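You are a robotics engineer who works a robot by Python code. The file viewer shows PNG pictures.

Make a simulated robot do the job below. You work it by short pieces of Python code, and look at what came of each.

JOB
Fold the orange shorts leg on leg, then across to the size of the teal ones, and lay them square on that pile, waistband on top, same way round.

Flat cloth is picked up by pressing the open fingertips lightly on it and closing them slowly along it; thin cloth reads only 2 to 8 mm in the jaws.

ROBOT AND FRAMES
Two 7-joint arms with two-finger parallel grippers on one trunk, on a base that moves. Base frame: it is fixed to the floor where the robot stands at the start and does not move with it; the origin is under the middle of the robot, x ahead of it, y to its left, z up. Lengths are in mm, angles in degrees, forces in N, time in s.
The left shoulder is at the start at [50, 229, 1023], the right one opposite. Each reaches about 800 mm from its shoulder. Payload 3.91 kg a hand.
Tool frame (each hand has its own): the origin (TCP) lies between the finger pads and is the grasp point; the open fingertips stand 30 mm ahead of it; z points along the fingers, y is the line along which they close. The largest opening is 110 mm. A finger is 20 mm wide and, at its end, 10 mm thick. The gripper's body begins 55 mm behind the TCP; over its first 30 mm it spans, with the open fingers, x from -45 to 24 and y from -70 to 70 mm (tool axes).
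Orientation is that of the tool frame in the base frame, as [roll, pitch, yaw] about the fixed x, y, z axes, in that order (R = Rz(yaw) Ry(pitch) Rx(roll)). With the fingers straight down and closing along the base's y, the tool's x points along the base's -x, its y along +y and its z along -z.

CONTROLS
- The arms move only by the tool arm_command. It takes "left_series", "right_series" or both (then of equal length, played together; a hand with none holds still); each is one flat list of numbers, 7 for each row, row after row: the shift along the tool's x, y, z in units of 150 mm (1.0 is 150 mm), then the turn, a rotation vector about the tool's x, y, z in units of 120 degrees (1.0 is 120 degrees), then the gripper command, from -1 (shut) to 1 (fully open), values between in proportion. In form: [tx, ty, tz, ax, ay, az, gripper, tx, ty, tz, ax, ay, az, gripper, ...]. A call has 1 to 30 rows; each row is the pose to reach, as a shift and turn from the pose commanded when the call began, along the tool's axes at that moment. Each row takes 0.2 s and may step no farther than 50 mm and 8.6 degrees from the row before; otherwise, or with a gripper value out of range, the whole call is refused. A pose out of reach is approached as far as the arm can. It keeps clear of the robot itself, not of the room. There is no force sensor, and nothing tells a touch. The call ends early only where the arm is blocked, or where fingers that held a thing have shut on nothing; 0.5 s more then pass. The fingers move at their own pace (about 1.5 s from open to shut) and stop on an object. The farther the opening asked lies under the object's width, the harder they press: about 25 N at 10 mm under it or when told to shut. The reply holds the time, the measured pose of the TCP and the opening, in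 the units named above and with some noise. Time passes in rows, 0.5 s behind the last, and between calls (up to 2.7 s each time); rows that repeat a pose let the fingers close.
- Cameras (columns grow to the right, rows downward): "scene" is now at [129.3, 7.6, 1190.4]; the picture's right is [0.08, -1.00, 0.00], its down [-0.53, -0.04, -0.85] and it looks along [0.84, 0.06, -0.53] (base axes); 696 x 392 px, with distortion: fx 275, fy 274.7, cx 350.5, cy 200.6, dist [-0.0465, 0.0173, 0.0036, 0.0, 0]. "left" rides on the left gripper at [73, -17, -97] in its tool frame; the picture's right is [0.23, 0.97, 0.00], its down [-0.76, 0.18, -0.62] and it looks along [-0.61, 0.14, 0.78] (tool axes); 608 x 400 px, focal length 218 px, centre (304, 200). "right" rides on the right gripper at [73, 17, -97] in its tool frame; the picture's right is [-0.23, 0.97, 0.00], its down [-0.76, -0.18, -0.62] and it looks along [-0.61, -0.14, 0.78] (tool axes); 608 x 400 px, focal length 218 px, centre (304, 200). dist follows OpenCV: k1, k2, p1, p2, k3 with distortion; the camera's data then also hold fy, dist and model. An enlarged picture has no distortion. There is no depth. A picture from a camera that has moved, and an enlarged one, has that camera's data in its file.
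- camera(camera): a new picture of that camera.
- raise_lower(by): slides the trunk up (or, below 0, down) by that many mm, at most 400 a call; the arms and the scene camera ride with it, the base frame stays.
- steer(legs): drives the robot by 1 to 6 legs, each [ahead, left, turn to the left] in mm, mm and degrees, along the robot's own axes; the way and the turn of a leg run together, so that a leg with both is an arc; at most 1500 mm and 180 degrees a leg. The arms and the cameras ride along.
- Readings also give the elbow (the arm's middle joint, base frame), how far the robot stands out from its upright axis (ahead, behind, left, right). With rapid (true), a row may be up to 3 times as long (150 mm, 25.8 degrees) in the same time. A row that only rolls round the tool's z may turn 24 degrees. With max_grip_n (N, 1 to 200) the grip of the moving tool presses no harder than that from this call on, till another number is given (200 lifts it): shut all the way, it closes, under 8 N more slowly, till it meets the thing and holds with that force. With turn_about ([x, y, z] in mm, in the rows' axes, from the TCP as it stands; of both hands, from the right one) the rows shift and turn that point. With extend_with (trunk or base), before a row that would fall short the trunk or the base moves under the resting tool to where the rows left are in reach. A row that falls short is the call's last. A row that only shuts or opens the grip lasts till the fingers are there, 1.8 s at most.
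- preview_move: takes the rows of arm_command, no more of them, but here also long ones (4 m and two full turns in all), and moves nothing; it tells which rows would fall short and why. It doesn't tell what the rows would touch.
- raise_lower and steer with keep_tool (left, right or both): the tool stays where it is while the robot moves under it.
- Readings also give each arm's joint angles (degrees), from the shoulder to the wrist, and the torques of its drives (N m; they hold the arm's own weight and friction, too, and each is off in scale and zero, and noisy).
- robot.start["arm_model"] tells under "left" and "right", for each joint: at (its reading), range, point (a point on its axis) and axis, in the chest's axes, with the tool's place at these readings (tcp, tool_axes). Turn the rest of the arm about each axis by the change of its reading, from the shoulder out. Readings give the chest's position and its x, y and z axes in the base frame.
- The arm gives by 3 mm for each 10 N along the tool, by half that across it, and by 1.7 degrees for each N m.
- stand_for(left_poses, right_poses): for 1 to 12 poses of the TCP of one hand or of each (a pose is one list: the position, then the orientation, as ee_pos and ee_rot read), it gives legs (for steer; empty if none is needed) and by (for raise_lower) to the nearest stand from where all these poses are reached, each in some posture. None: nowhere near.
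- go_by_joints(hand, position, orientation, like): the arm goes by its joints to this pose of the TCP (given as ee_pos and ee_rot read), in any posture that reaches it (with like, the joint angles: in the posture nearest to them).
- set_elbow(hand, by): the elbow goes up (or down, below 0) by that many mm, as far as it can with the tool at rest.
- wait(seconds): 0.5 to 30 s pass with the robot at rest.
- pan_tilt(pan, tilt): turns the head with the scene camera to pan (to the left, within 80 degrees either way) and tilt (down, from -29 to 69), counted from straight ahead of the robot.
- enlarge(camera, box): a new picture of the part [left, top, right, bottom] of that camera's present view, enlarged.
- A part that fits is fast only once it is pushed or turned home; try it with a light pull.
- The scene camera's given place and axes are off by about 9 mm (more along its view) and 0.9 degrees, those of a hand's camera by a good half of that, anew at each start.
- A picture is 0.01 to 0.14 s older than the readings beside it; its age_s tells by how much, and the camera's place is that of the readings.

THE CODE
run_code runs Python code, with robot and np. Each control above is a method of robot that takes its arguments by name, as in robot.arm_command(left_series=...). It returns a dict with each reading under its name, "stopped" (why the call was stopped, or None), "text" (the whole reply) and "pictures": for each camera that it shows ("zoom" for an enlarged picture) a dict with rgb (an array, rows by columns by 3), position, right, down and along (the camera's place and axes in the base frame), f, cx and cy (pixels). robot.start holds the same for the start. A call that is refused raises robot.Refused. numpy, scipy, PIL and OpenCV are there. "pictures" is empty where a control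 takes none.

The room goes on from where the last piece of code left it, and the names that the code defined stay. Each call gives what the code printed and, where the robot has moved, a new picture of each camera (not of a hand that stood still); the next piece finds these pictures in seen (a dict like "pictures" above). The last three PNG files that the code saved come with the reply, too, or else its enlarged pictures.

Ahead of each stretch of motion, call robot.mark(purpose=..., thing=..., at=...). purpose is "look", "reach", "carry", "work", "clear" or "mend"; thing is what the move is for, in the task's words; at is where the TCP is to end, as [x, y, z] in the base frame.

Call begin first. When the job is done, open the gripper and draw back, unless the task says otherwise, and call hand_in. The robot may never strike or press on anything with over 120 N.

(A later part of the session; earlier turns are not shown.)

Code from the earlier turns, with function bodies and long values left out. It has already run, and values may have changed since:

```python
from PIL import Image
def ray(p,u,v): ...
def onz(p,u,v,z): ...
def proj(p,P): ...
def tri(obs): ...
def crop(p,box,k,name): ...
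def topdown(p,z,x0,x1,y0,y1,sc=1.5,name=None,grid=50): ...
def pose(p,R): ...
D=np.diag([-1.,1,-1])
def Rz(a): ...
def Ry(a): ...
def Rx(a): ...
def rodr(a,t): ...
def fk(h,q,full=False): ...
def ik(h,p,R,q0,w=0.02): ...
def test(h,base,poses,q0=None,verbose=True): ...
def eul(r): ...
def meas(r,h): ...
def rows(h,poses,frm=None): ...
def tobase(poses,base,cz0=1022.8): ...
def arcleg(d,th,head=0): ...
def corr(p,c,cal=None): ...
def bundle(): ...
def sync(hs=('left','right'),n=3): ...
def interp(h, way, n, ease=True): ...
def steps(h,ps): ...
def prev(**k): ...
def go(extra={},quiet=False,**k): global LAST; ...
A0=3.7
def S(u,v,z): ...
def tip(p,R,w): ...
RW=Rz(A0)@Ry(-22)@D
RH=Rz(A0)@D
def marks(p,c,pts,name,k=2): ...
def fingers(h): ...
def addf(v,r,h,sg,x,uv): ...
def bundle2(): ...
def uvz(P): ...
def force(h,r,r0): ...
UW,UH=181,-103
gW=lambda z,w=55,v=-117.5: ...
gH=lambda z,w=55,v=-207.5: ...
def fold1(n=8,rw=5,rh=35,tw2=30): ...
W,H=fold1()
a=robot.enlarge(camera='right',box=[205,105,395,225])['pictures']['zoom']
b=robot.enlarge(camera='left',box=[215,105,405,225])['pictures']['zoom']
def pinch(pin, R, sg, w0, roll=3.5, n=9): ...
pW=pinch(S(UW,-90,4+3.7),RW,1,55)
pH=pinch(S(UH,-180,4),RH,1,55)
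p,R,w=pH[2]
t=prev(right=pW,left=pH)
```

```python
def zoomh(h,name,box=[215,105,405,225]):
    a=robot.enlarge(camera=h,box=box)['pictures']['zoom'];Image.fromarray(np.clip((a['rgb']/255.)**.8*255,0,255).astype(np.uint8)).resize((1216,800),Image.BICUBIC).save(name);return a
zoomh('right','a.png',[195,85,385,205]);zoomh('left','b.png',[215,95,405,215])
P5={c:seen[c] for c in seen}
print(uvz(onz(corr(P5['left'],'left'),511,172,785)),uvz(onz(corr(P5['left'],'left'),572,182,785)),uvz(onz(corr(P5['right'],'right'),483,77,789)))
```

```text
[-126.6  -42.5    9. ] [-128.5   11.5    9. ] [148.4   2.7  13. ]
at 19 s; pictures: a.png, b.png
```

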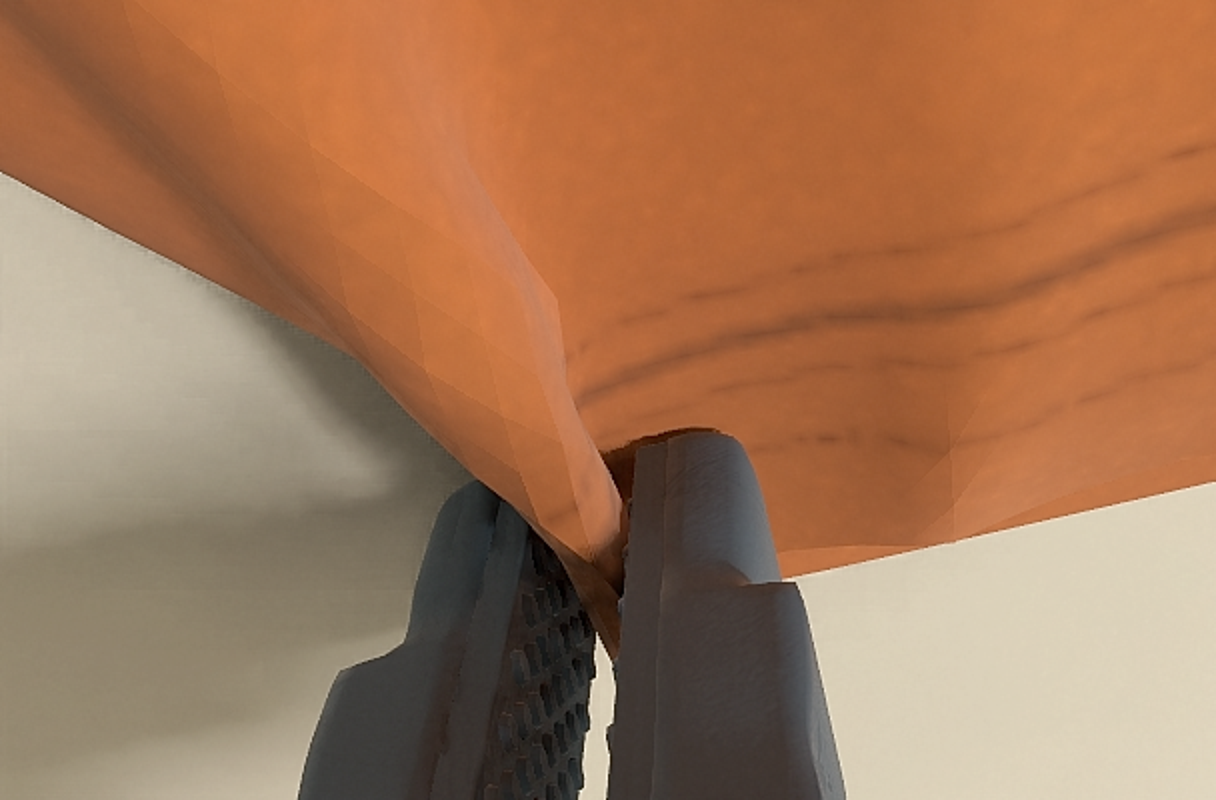

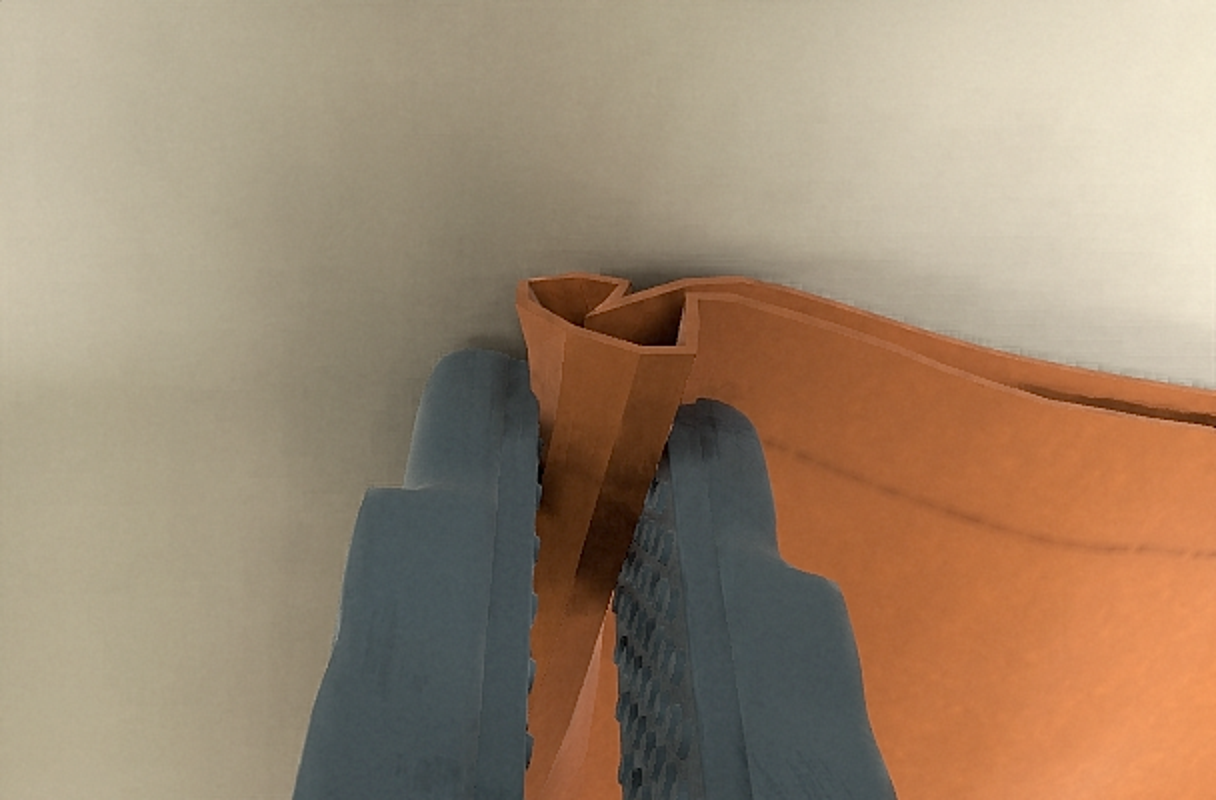

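```python
def f1(a,rw=5,rh=30,tw2=30):
    c,sn=np.cos(np.radians(a)),np.sin(np.radians(a));f=a/180
    return (tip(S(UW,-93*c,11+80*sn+12*f),Rz(A0)@Rx(3.5-(rw+3.5)*f)@Ry(-22-(tw2-22)*f)@D,0),
            tip(S(UH,-183*c,8+162*sn+14*f),Rz(A0)@Rx(3.5-(rh+3.5)*f)@D,0))
t=np.arange(1,19)/18;ang=145*(0.6*t+0.4*(1-np.cos(np.pi*t))/2)
W,H=zip(*[f1(a) for a in ang]);W2,H2=zip(*[f1(a) for a in (160,170,180)])
print(steps('right',W),steps('left',H))
tx=prev(right=list(W+W2),left=list(H+H2));print(tx)
if 'every row' in tx:
    robot.mark(purpose='work',thing='orange shorts, fold leg on leg',at=list(map(float,H2[-1][0])))
    r=go(right=list(W),left=list(H))
```

```text
(np.float64(16.231187280367447), np.float64(1.3382780474259601)) (np.float64(32.36314315177472), np.float64(1.8367548403893863))
every row is in reach
right pos [838.9 116.6 868.3] err [-0.4 -0.4 -0.6] rot err 0.2 w 7.6 q [95.6, -9.3, -117.6, 56.1, -99.1, 68.9, -93.7] tau [17.92, 1.15, 4.45, -2.58, -0.71, -0.1, 0.04] el [678.1, -155.9, 1129.9]
left pos [564.9 184.2 915.7] err [ 0.1  0.6 -0. ] rot err 0.2 w 8.2 q [87.0, 66.5, -90.5, 121.9, 105.8, -73.2, 36.8] tau [9.27, 0.67, 4.03, 1.59, 0.19, -0.06, 0.06] el [305.0, 420.1, 1101.9]
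at 23 s; pictures: scene, right, left
```

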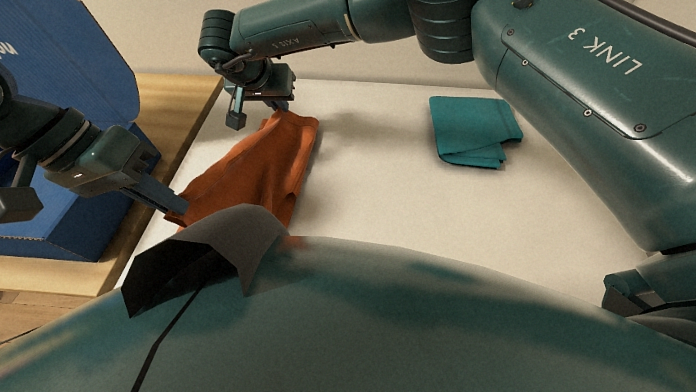

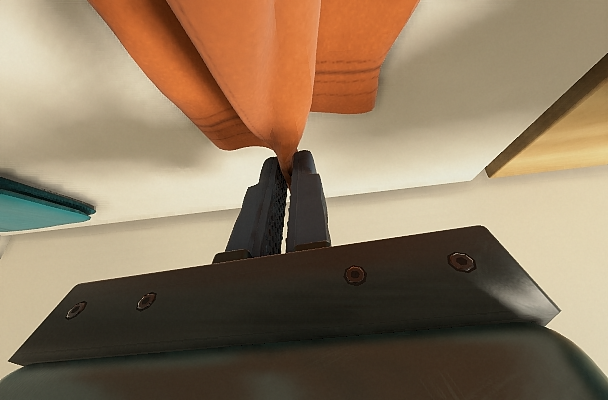

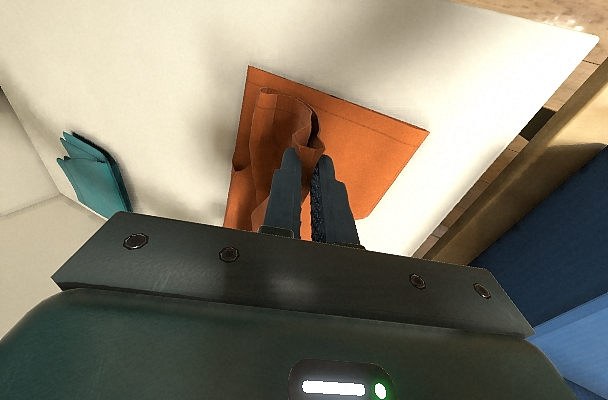

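```python
P6={c:seen[c] for c in seen}
L6=zoomh('left','a.png',[200,50,450,240]);R6=zoomh('right','b.png',[170,20,430,190])
S6=zoomh('scene','c.png',[140,90,350,250])
q=corr(P6['left'],'left')
for z in (778,785): print(z,uvz(onz(q,248,66,z)),uvz(onz(q,430,131,z)),uvz(onz(q,599,38,z-10)))
print(uvz(onz(corr(P6['right'],'right'),373,111,796)))
```

```text
778 [-126.    27.5    2. ] [-126.1  224.9    2. ] [-212.   288.2   -8. ]
785 [-127.3   32.2    9. ] [-127.5  223.6    9. ] [-210.8  285.2   -1. ]
[195.5 133.2  20. ]
at 23 s; pictures: a.png, b.png, c.png
```

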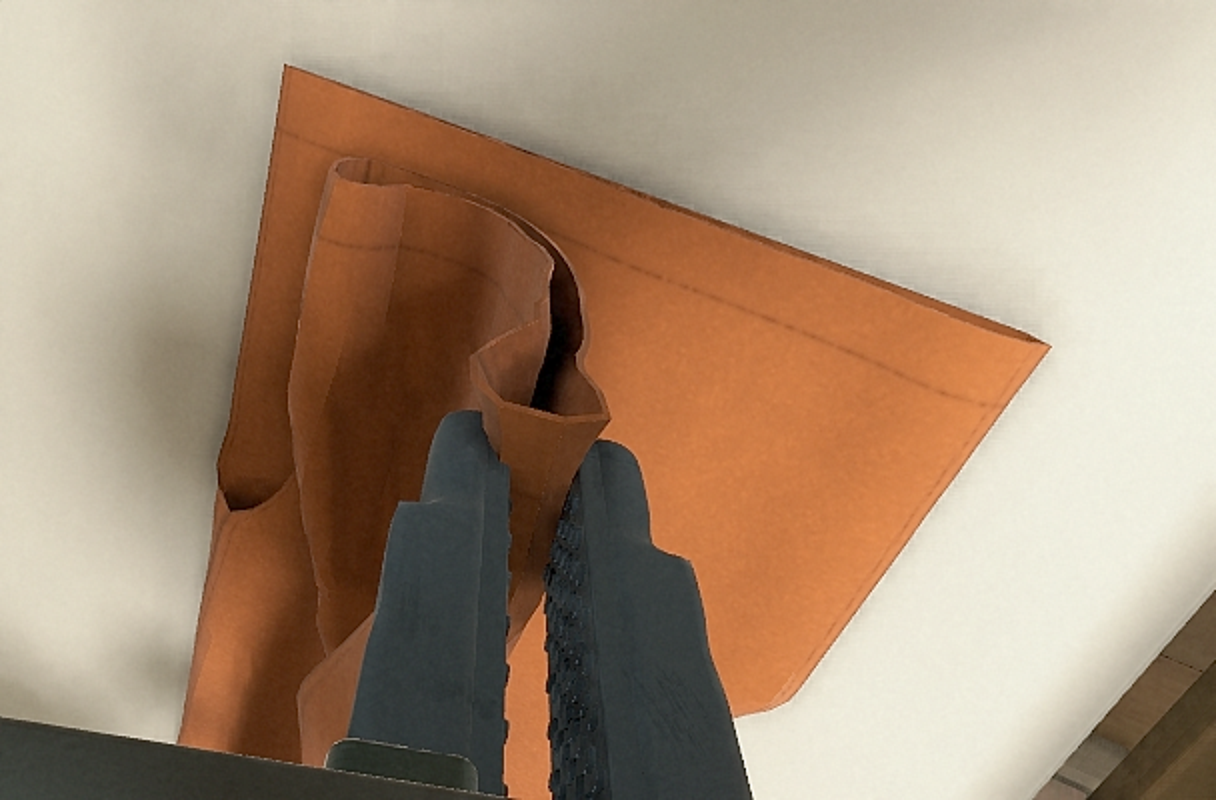

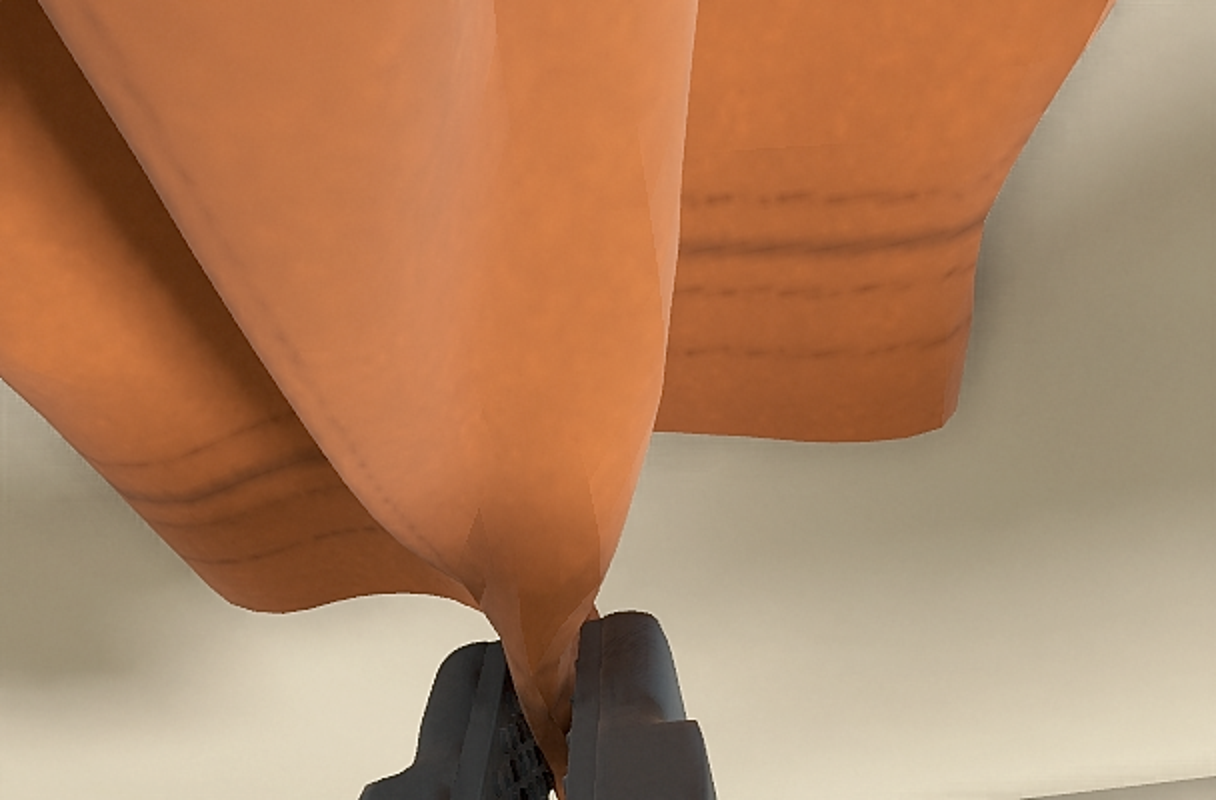

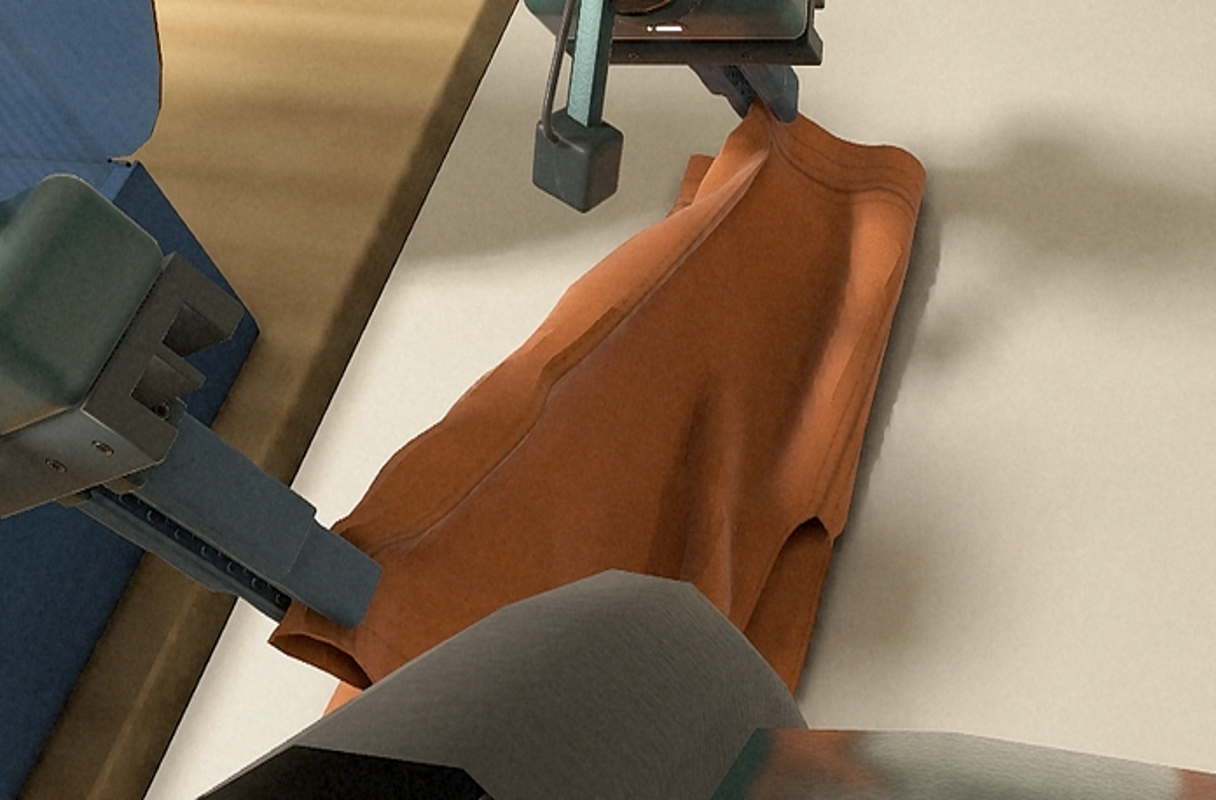

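```python
q=corr(L6,'left')
print('inner corner',[uvz(onz(q,340/2,163/2,z)) for z in (784,792)])
def f2(v,z,rh,rw,tw,vw=None,zw=None):
    return (tip(S(UW,v*93/183 if vw is None else vw,0.5*z+8 if zw is None else zw),Rz(A0)@Rx(-rw)@Ry(-tw)@D,0),
            tip(S(UH,v,z),Rz(A0)@Rx(-rh)@D,0))
W,H=zip(*[f2(100,155,19,2,27),f2(55,176,14,1,26),f2(18,177,10,1,26),f2(20,160,10,1,26),f2(45,136,13,1,26)])
W=interp('right',W,13);H=interp('left',H,13)
print(steps('right',W),steps('left',H),max(np.linalg.norm((a[0]+30*a[1][:,2])-(b[0]+30*b[1][:,2])) for a,b in zip(W,H)))
tx=prev(right=W,left=H);print(tx)
if 'every row' in tx:
    robot.mark(purpose='mend',thing='orange shorts, inner corner of the upper leg',at=list(map(float,H[-1][0])))
    r=go(right=W,left=H)
    L7=zoomh('left','a.png',[200,50,450,240]);S7=zoomh('scene','c.png',[170,80,400,250])
```

```text
inner corner [array([-110.4,   50.2,    8. ]), array([-112.6,   54.9,   16. ])]
(np.float64(11.26435192496098), np.float64(0.5346152419748103)) (np.float64(23.120869013662734), np.float64(1.994740981662129)) 296.84837693269515
every row is in reach
right pos [844.2  62.5 878.7] err [ 0.2 -0.3 -0.3] rot err 0.1 w 5.3 q [99.8, 2.6, -117.8, 71.8, -99.2, 66.2, -90.3] tau [17.29, 1.11, 5.59, -2.21, -0.51, -0.17, 0.05] el [704.1, -215.0, 1155.9]
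left pos [572.2  73.7 941.2] err [ 0.3  0.  -0. ] rot err 0.2 w 8.6 q [93.8, 43.4, -91.2, 127.2, 98.2, -77.5, 67.5] tau [11.02, -0.35, 3.79, 0.63, 0.02, 0.04, 0.07] el [423.0, 378.1, 1127.8]
at 26 s; pictures: scene, right, left, a.png, c.png
```

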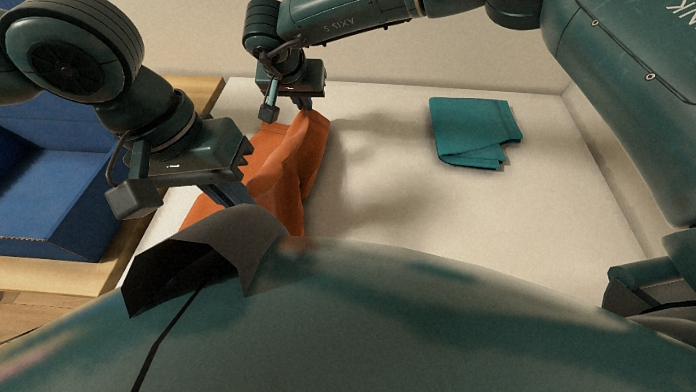

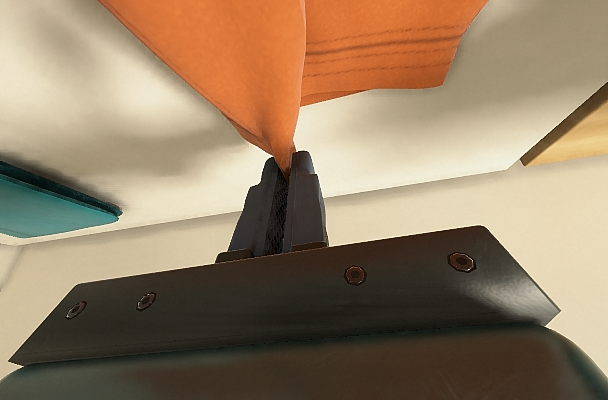

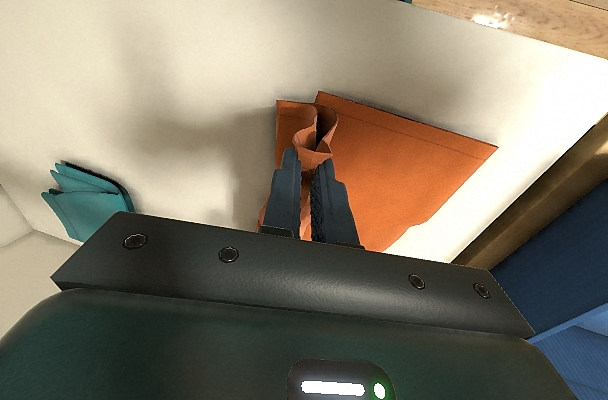

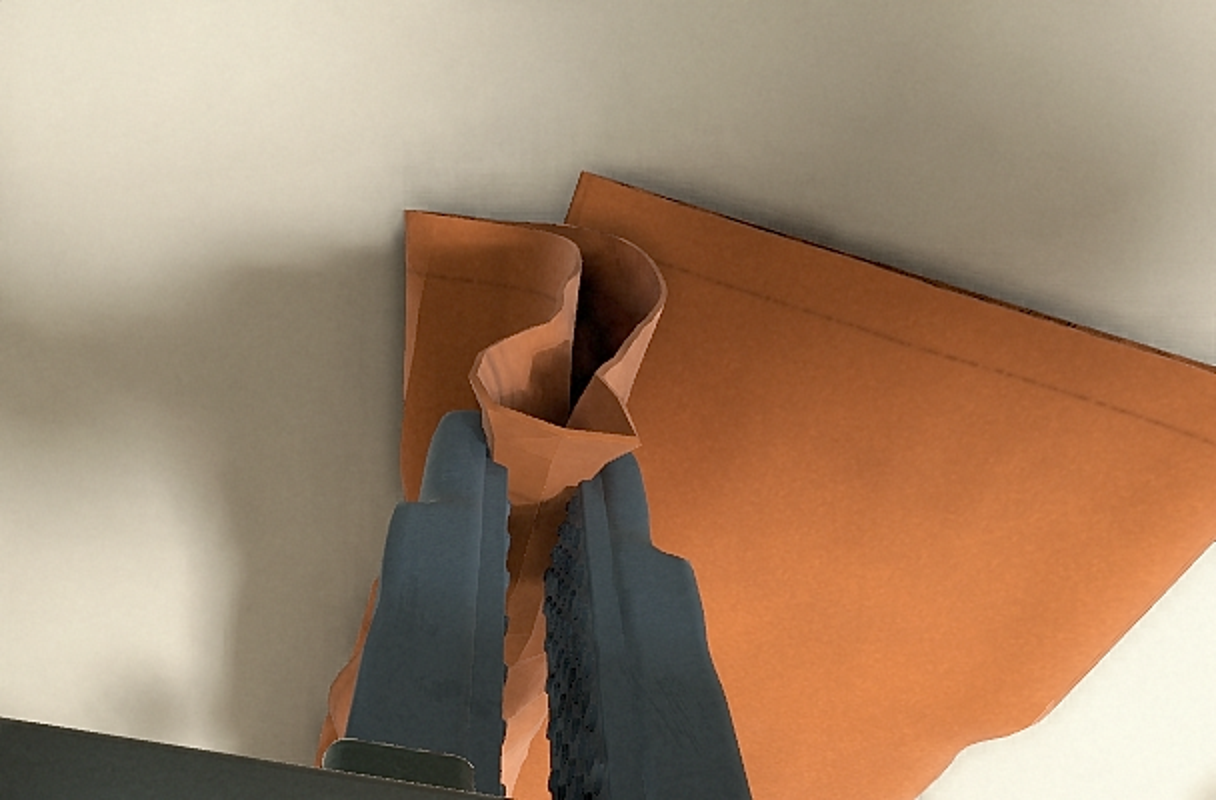

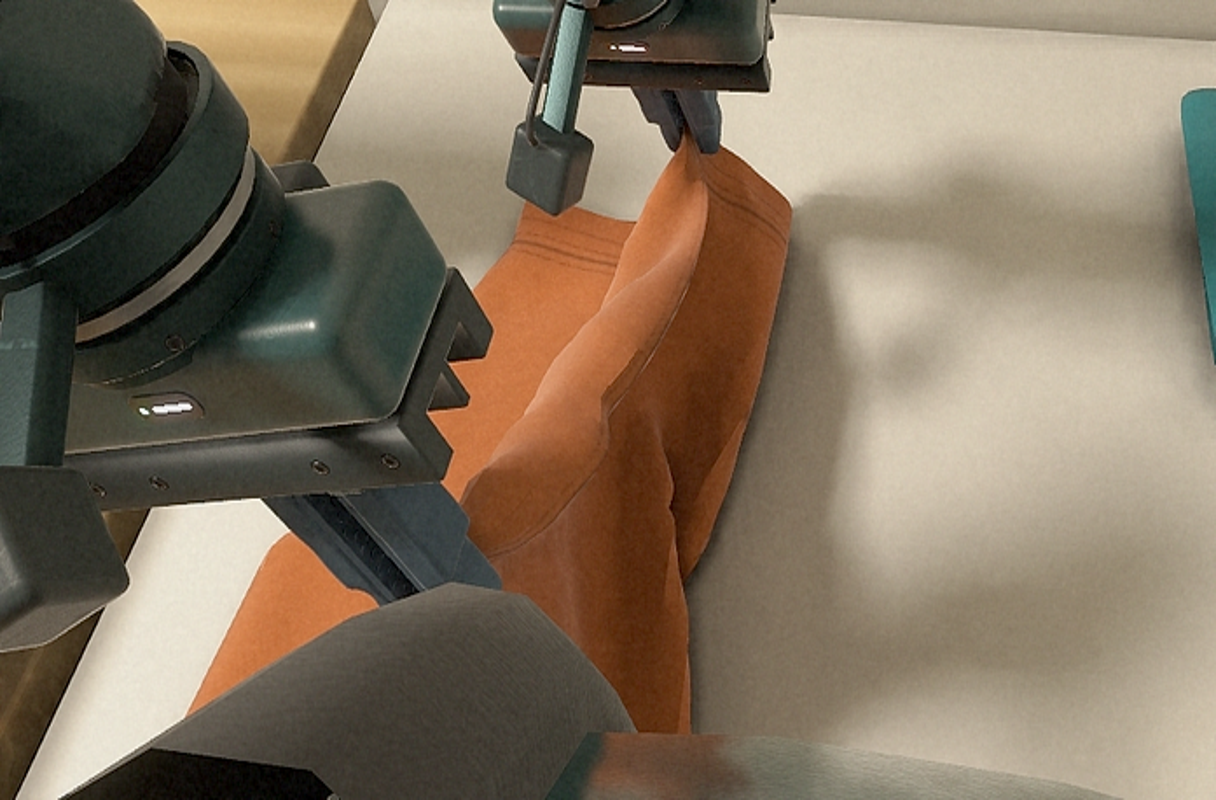

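```python
print('inner corner',uvz(onz(corr(L7,'left'),405/2,211/2,780)),uvz(onz(corr(L7,'left'),583/2,173/2,780)))
W,H=zip(*[f2(110,92,20,3,28,58,60),f2(160,54,26,4,29,82,40),f2(184,27,30,5,30,94,27)])
W=interp('right',W,11);H=interp('left',H,11)
tx=prev(right=W,left=H);print(tx)
if 'every row' in tx:
    robot.mark(purpose='work',thing='orange shorts, fold leg on leg',at=list(map(float,H[-1][0])))
    r=go(right=W,left=H)
    L8=zoomh('left','a.png',[150,50,450,240]);R8=zoomh('right','b.png',[170,40,430,210]);S8=zoomh('scene','c.png',[140,90,350,250])
```

```text
inner corner [-101.6  -19.3    4. ] [-123.7   25.4    4. ]
every row is in reach
right pos [837.9 135.1 828.9] err [ 0.5 -0.4  0. ] rot err 0.2 w 5.3 q [88.5, -16.2, -120.8, 44.4, -101.2, 66.7, -96.1] tau [17.03, 0.25, 3.73, -2.75, -0.58, -0.12, 0.02] el [657.0, -126.0, 1097.0]
left pos [562.5 220.3 828.7] err [ 0.1 -0.3 -0.3] rot err 0.4 w 8.2 q [73.7, 69.1, -94.0, 111.7, 106.5, -62.0, 17.9] tau [9.26, 2.28, 3.65, 2.5, 0.21, -0.12, 0.07] el [286.0, 419.1, 1078.0]
at 29 s; pictures: scene, right, left, a.png, b.png, c.png
```

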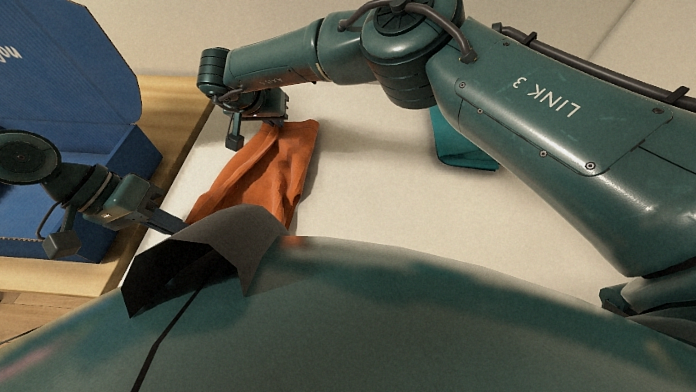

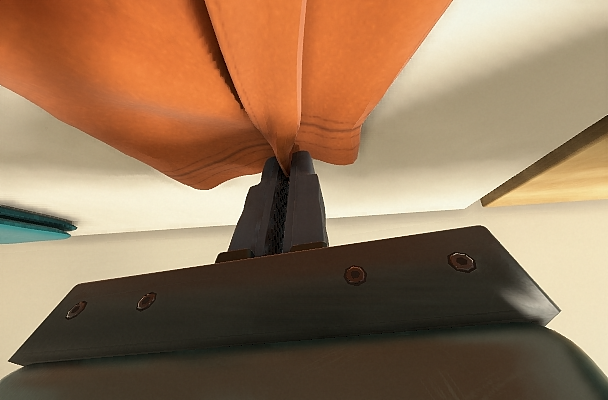

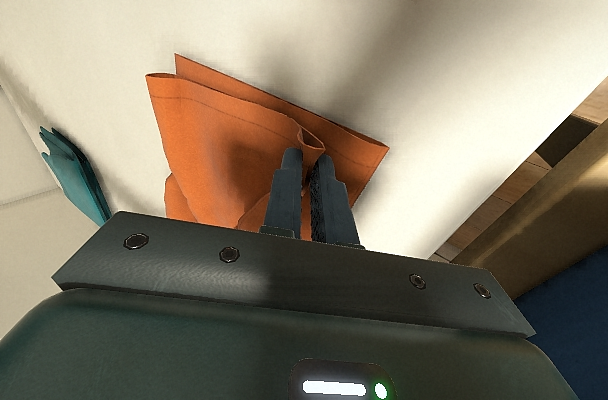

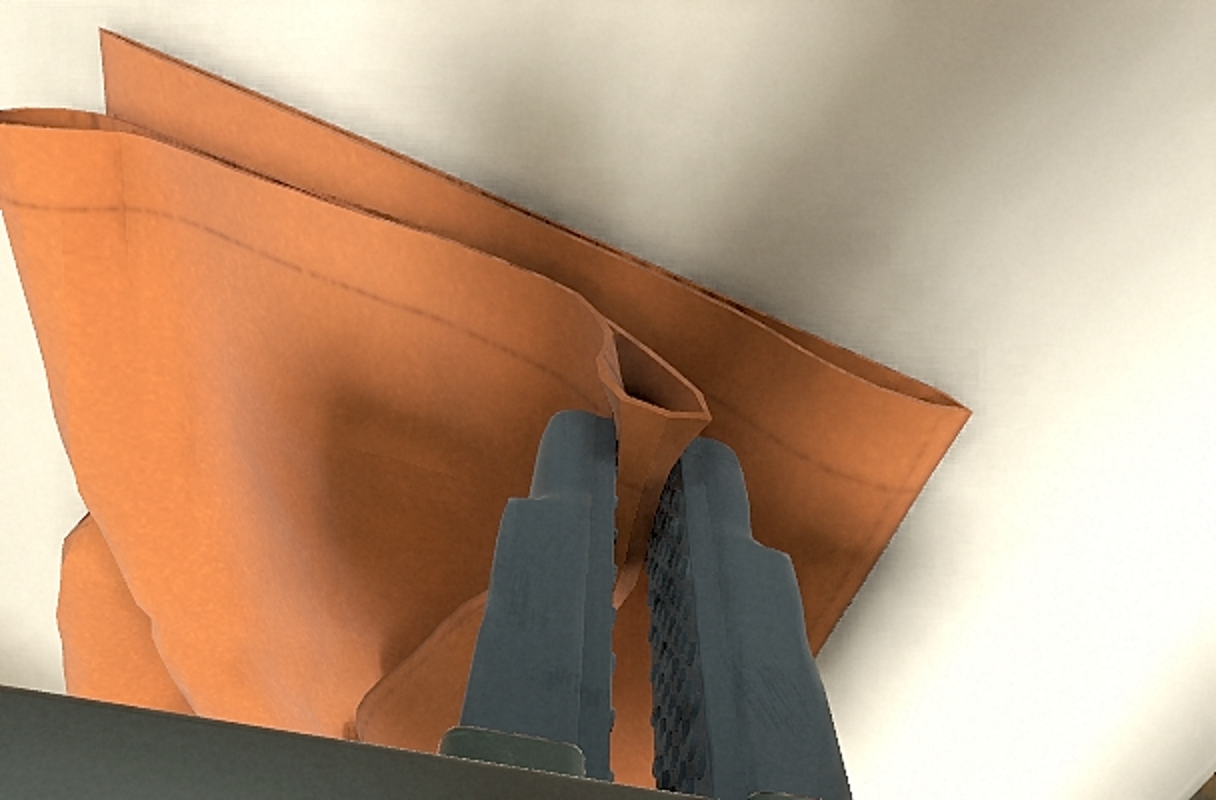

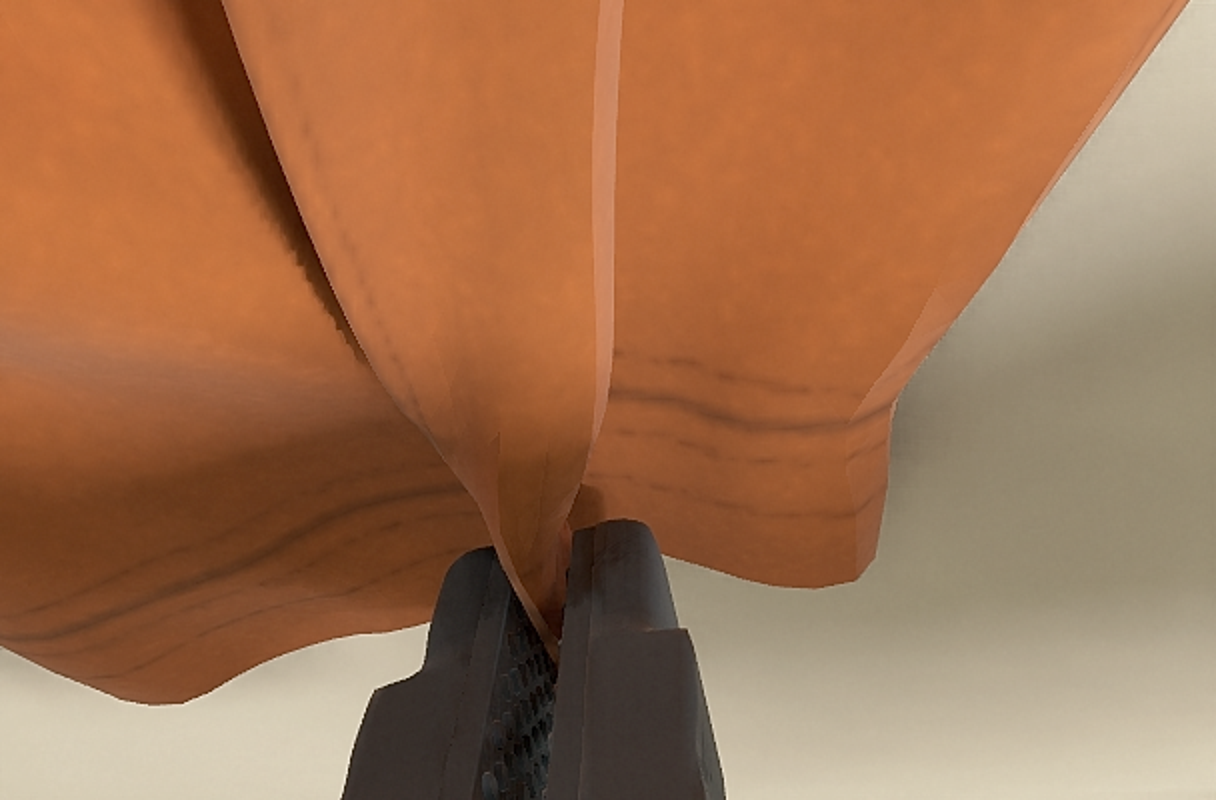

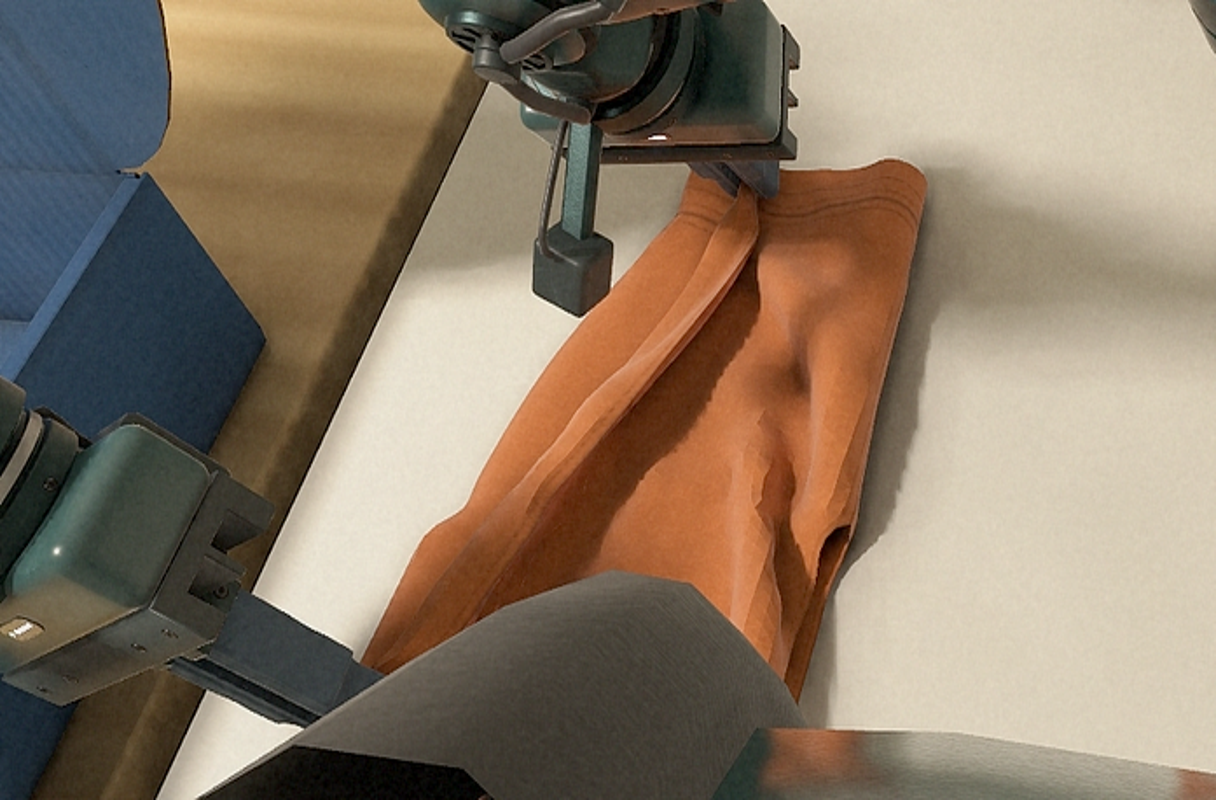

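```python
q=corr(L8,'left')
for n,(u,v),zs_ in [('low inner',(100,29),(779,784)),('low outer',(971,411),(784,788)),('up inner',(-10,115),(784,792)),('up seam',(122,128),(790,798)),('up mid',(400,225),(788,795)),('up near pinch',(570,287),(792,800)),('pinch tip',(710,415),(805,815))]:
    print(n,[uvz(onz(q,u/2,v/2,z)) for z in zs_])
topdown(corr(S8,'scene'),792,560,920,-40,300,2.5,'a.png');
```

```text
low inner [array([-128.8,   31.9,    3. ]), array([-130.3,   39. ,    8. ])]
low outer [array([-128.4,  224.5,    8. ]), array([-129.6,  224.7,   12. ])]
up inner [array([-102.8,   -3.5,    8. ]), array([-106.8,   10.4,   16. ])]
up seam [array([-115.9,   51. ,   14. ]), array([-119.3,   62.1,   22. ])]
up mid [array([-120.4,  121.2,   12. ]), array([-123.1,  127.1,   19. ])]
up near pinch [array([-124.1,  159.8,   16. ]), array([-127. ,  164.3,   24. ])]
pinch tip [array([-120.1,  193.4,   29. ]), array([-124.5,  196.7,   39. ])]
at 29 s; pictures: a.png
```

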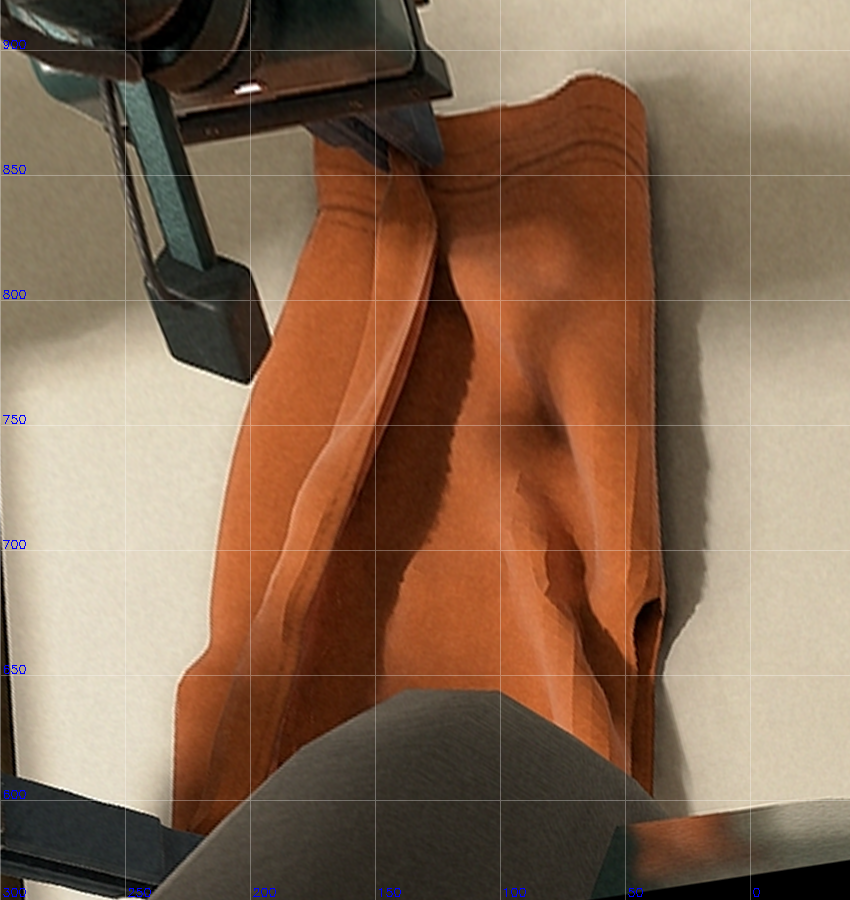

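```python
Rw=lambda rw,tw:Rz(A0)@Rx(-rw)@Ry(-tw)@D
Rh=lambda rh:Rz(A0)@Rx(-rh)@D
W=interp('right',[tip(S(UW,101,27),Rw(5,31),0)],4);H=interp('left',[tip(S(UH-4,205,29),Rh(30),0)],4)
W2=[tip(S(UW,101,28),Rw(5,31),14),tip(S(UW,102,30),Rw(4,31),28),tip(S(UW,104,33),Rw(3,31),36),tip(S(UW,108,42),Rw(1,31),40),tip(S(UW-2,110,60),Rw(0,31),42),tip(S(UW-5,104,85),Rw(0,31),44),tip(S(UW-10,90,110),Rw(0,30),46),tip(S(UW-15,75,125),Rw(0,30),48)]
H2=[tip(S(UH-4,205,31),Rh(30),14),tip(S(UH-4,206,34),Rh(29),28),tip(S(UH-4,209,38),Rh(28),36),tip(S(UH-4,214,48),Rh(26),40),tip(S(UH-4,218,68),Rh(22),42),tip(S(UH-2,214,98),Rh(17),44),tip(S(UH,205,128),Rh(12),46),tip(S(UH+3,195,148),Rh(9),48)]
tx=prev(right=W+W2,left=H+H2);print(tx)
if 'every row' in tx:
    r=go(right=W,left=H)
    p=robot.camera(camera='left')['pictures']['left'];Image.fromarray(p['rgb']).save('c.png')
    robot.mark(purpose='clear',thing='orange shorts',at=list(map(float,H2[-1][0])))
    r=go(right=W2,left=H2)
    L9=zoomh('left','a.png',[150,30,450,240]);S9=zoomh('scene','b.png',[140,90,350,250])
```

```text
every row is in reach
right pos [836.5 143.  828.3] err [-0.   0.6 -0.3] rot err 0.1 w 5.3 q [87.7, -18.1, -121.2, 42.0, -101.7, 66.6, -96.1] tau [18.08, 1.77, 3.12, -2.51, -0.86, 0.0, 0.04] el [650.9, -118.1, 1093.9]
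left pos [558.  241.2 831.2] err [ 1.  -0.1  0.2] rot err 0.4 w 2.6 q [73.5, 71.3, -93.1, 109.9, 108.4, -63.9, 13.9] tau [8.19, 3.17, 3.78, 2.02, 0.32, -0.5, 0.0] el [275.0, 420.2, 1080.9]
right pos [823.7 113.4 927.6] err [-0.1  0.1  0.6] rot err 0.3 w 47.9 q [102.5, -4.4, -113.5, 67.3, -99.8, 71.1, -88.7] tau [16.22, 2.08, 5.53, -2.39, -0.36, -0.03, -0.01] el [686.1, -180.1, 1172.0]
left pos [565.1 221.4 954.4] err [-0.2 -0.1  0.8] rot err 0.3 w 47.9 q [94.2, 64.7, -89.0, 121.9, 100.5, -87.4, 41.7] tau [9.43, -0.5, 4.09, 0.61, -0.04, -0.03, 0.0] el [313.8, 417.9, 1125.0]
at 32 s; pictures: scene, right, left, c.png, a.png, b.png
```

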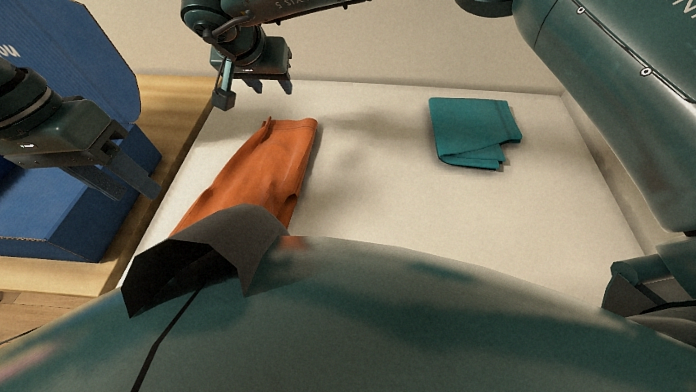

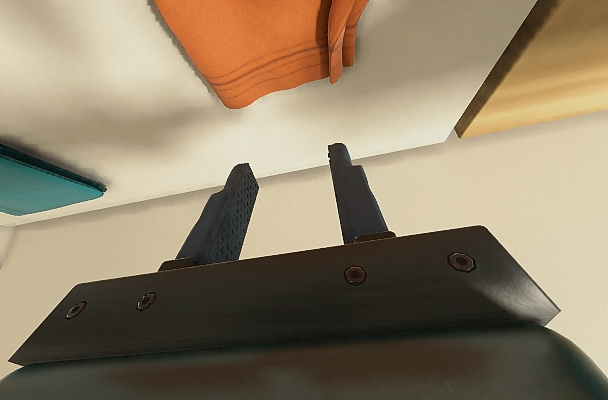

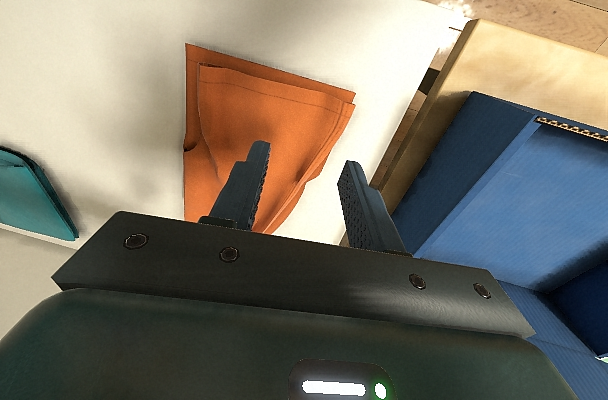

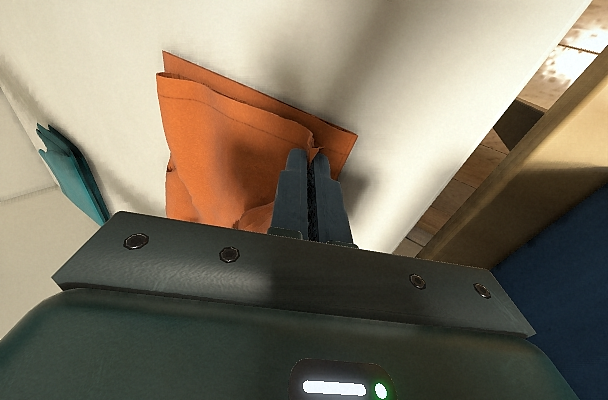

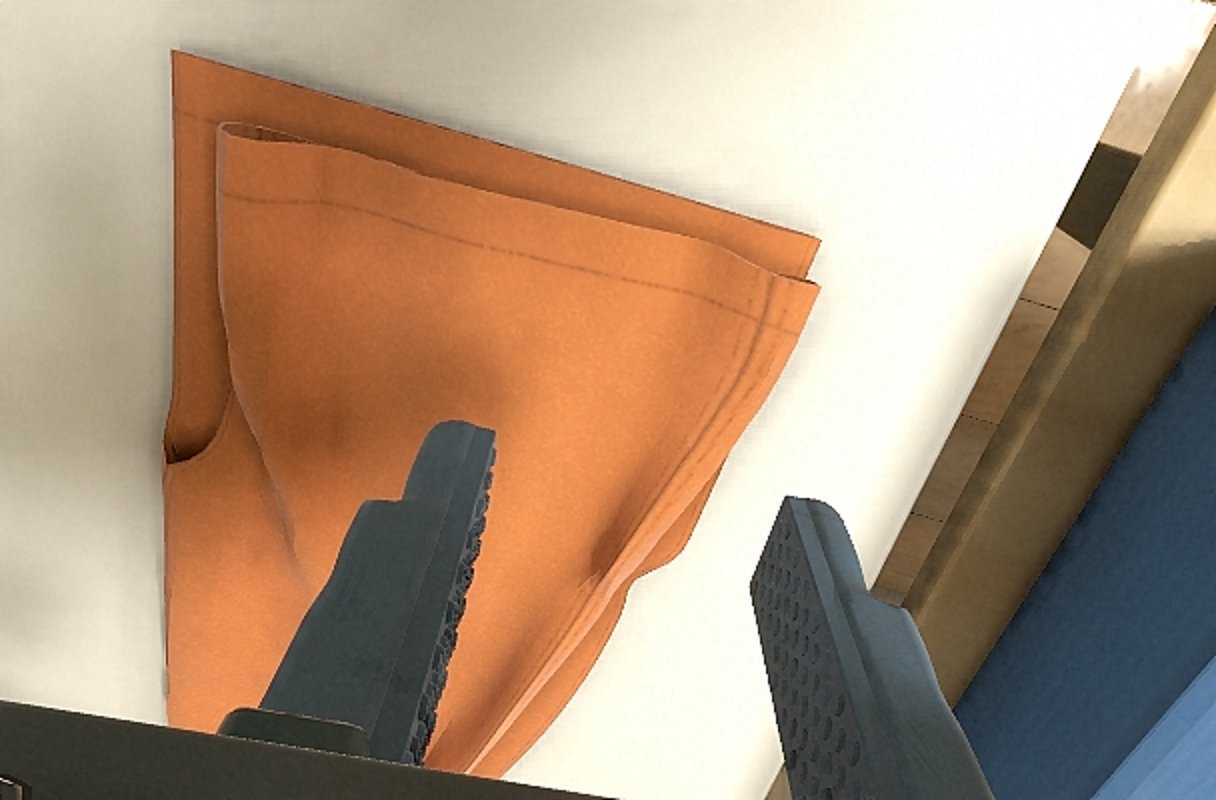

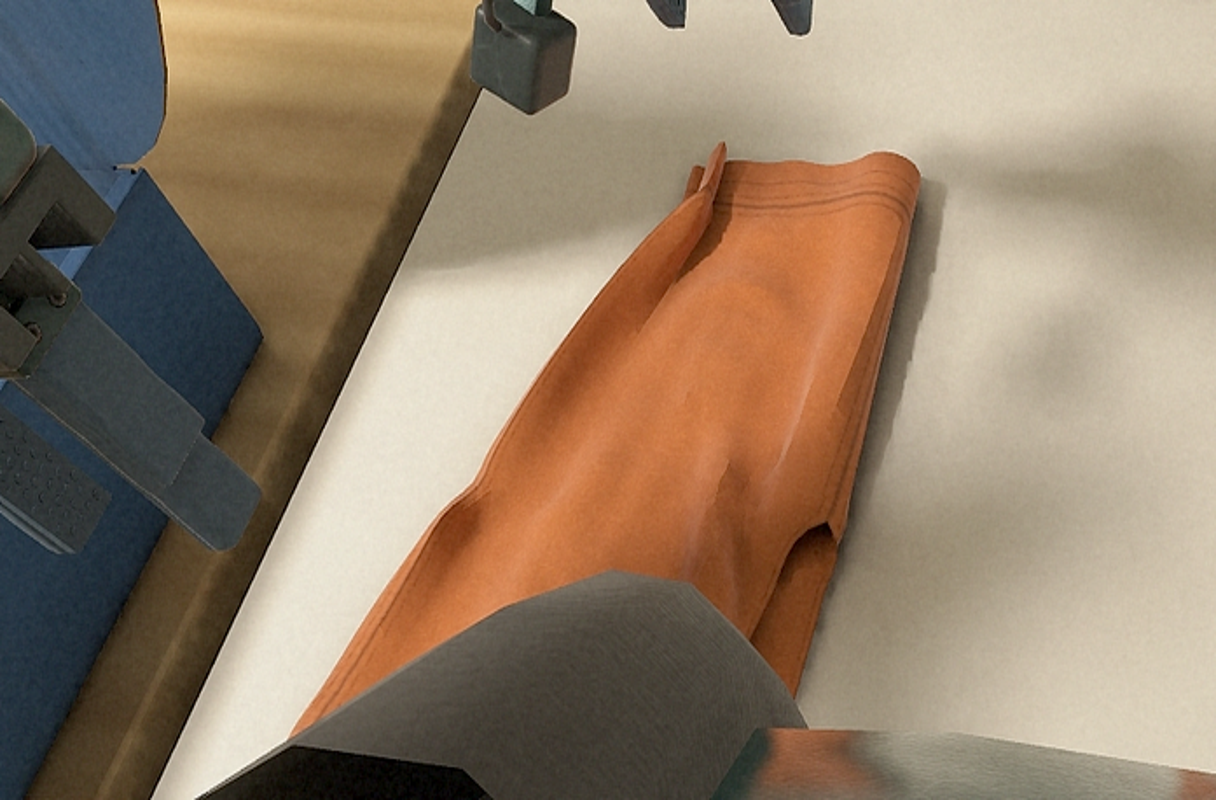

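```python
P9={c:seen[c] for c in seen}
R9=zoomh('right','a.png',[190,0,400,138]);S9b=zoomh('scene','b.png',[235,105,335,165])
topdown(corr(S9,'scene'),795,560,920,-40,300,2.5,'c.png');
```

```text
at 32 s; pictures: a.png, b.png, c.png
```

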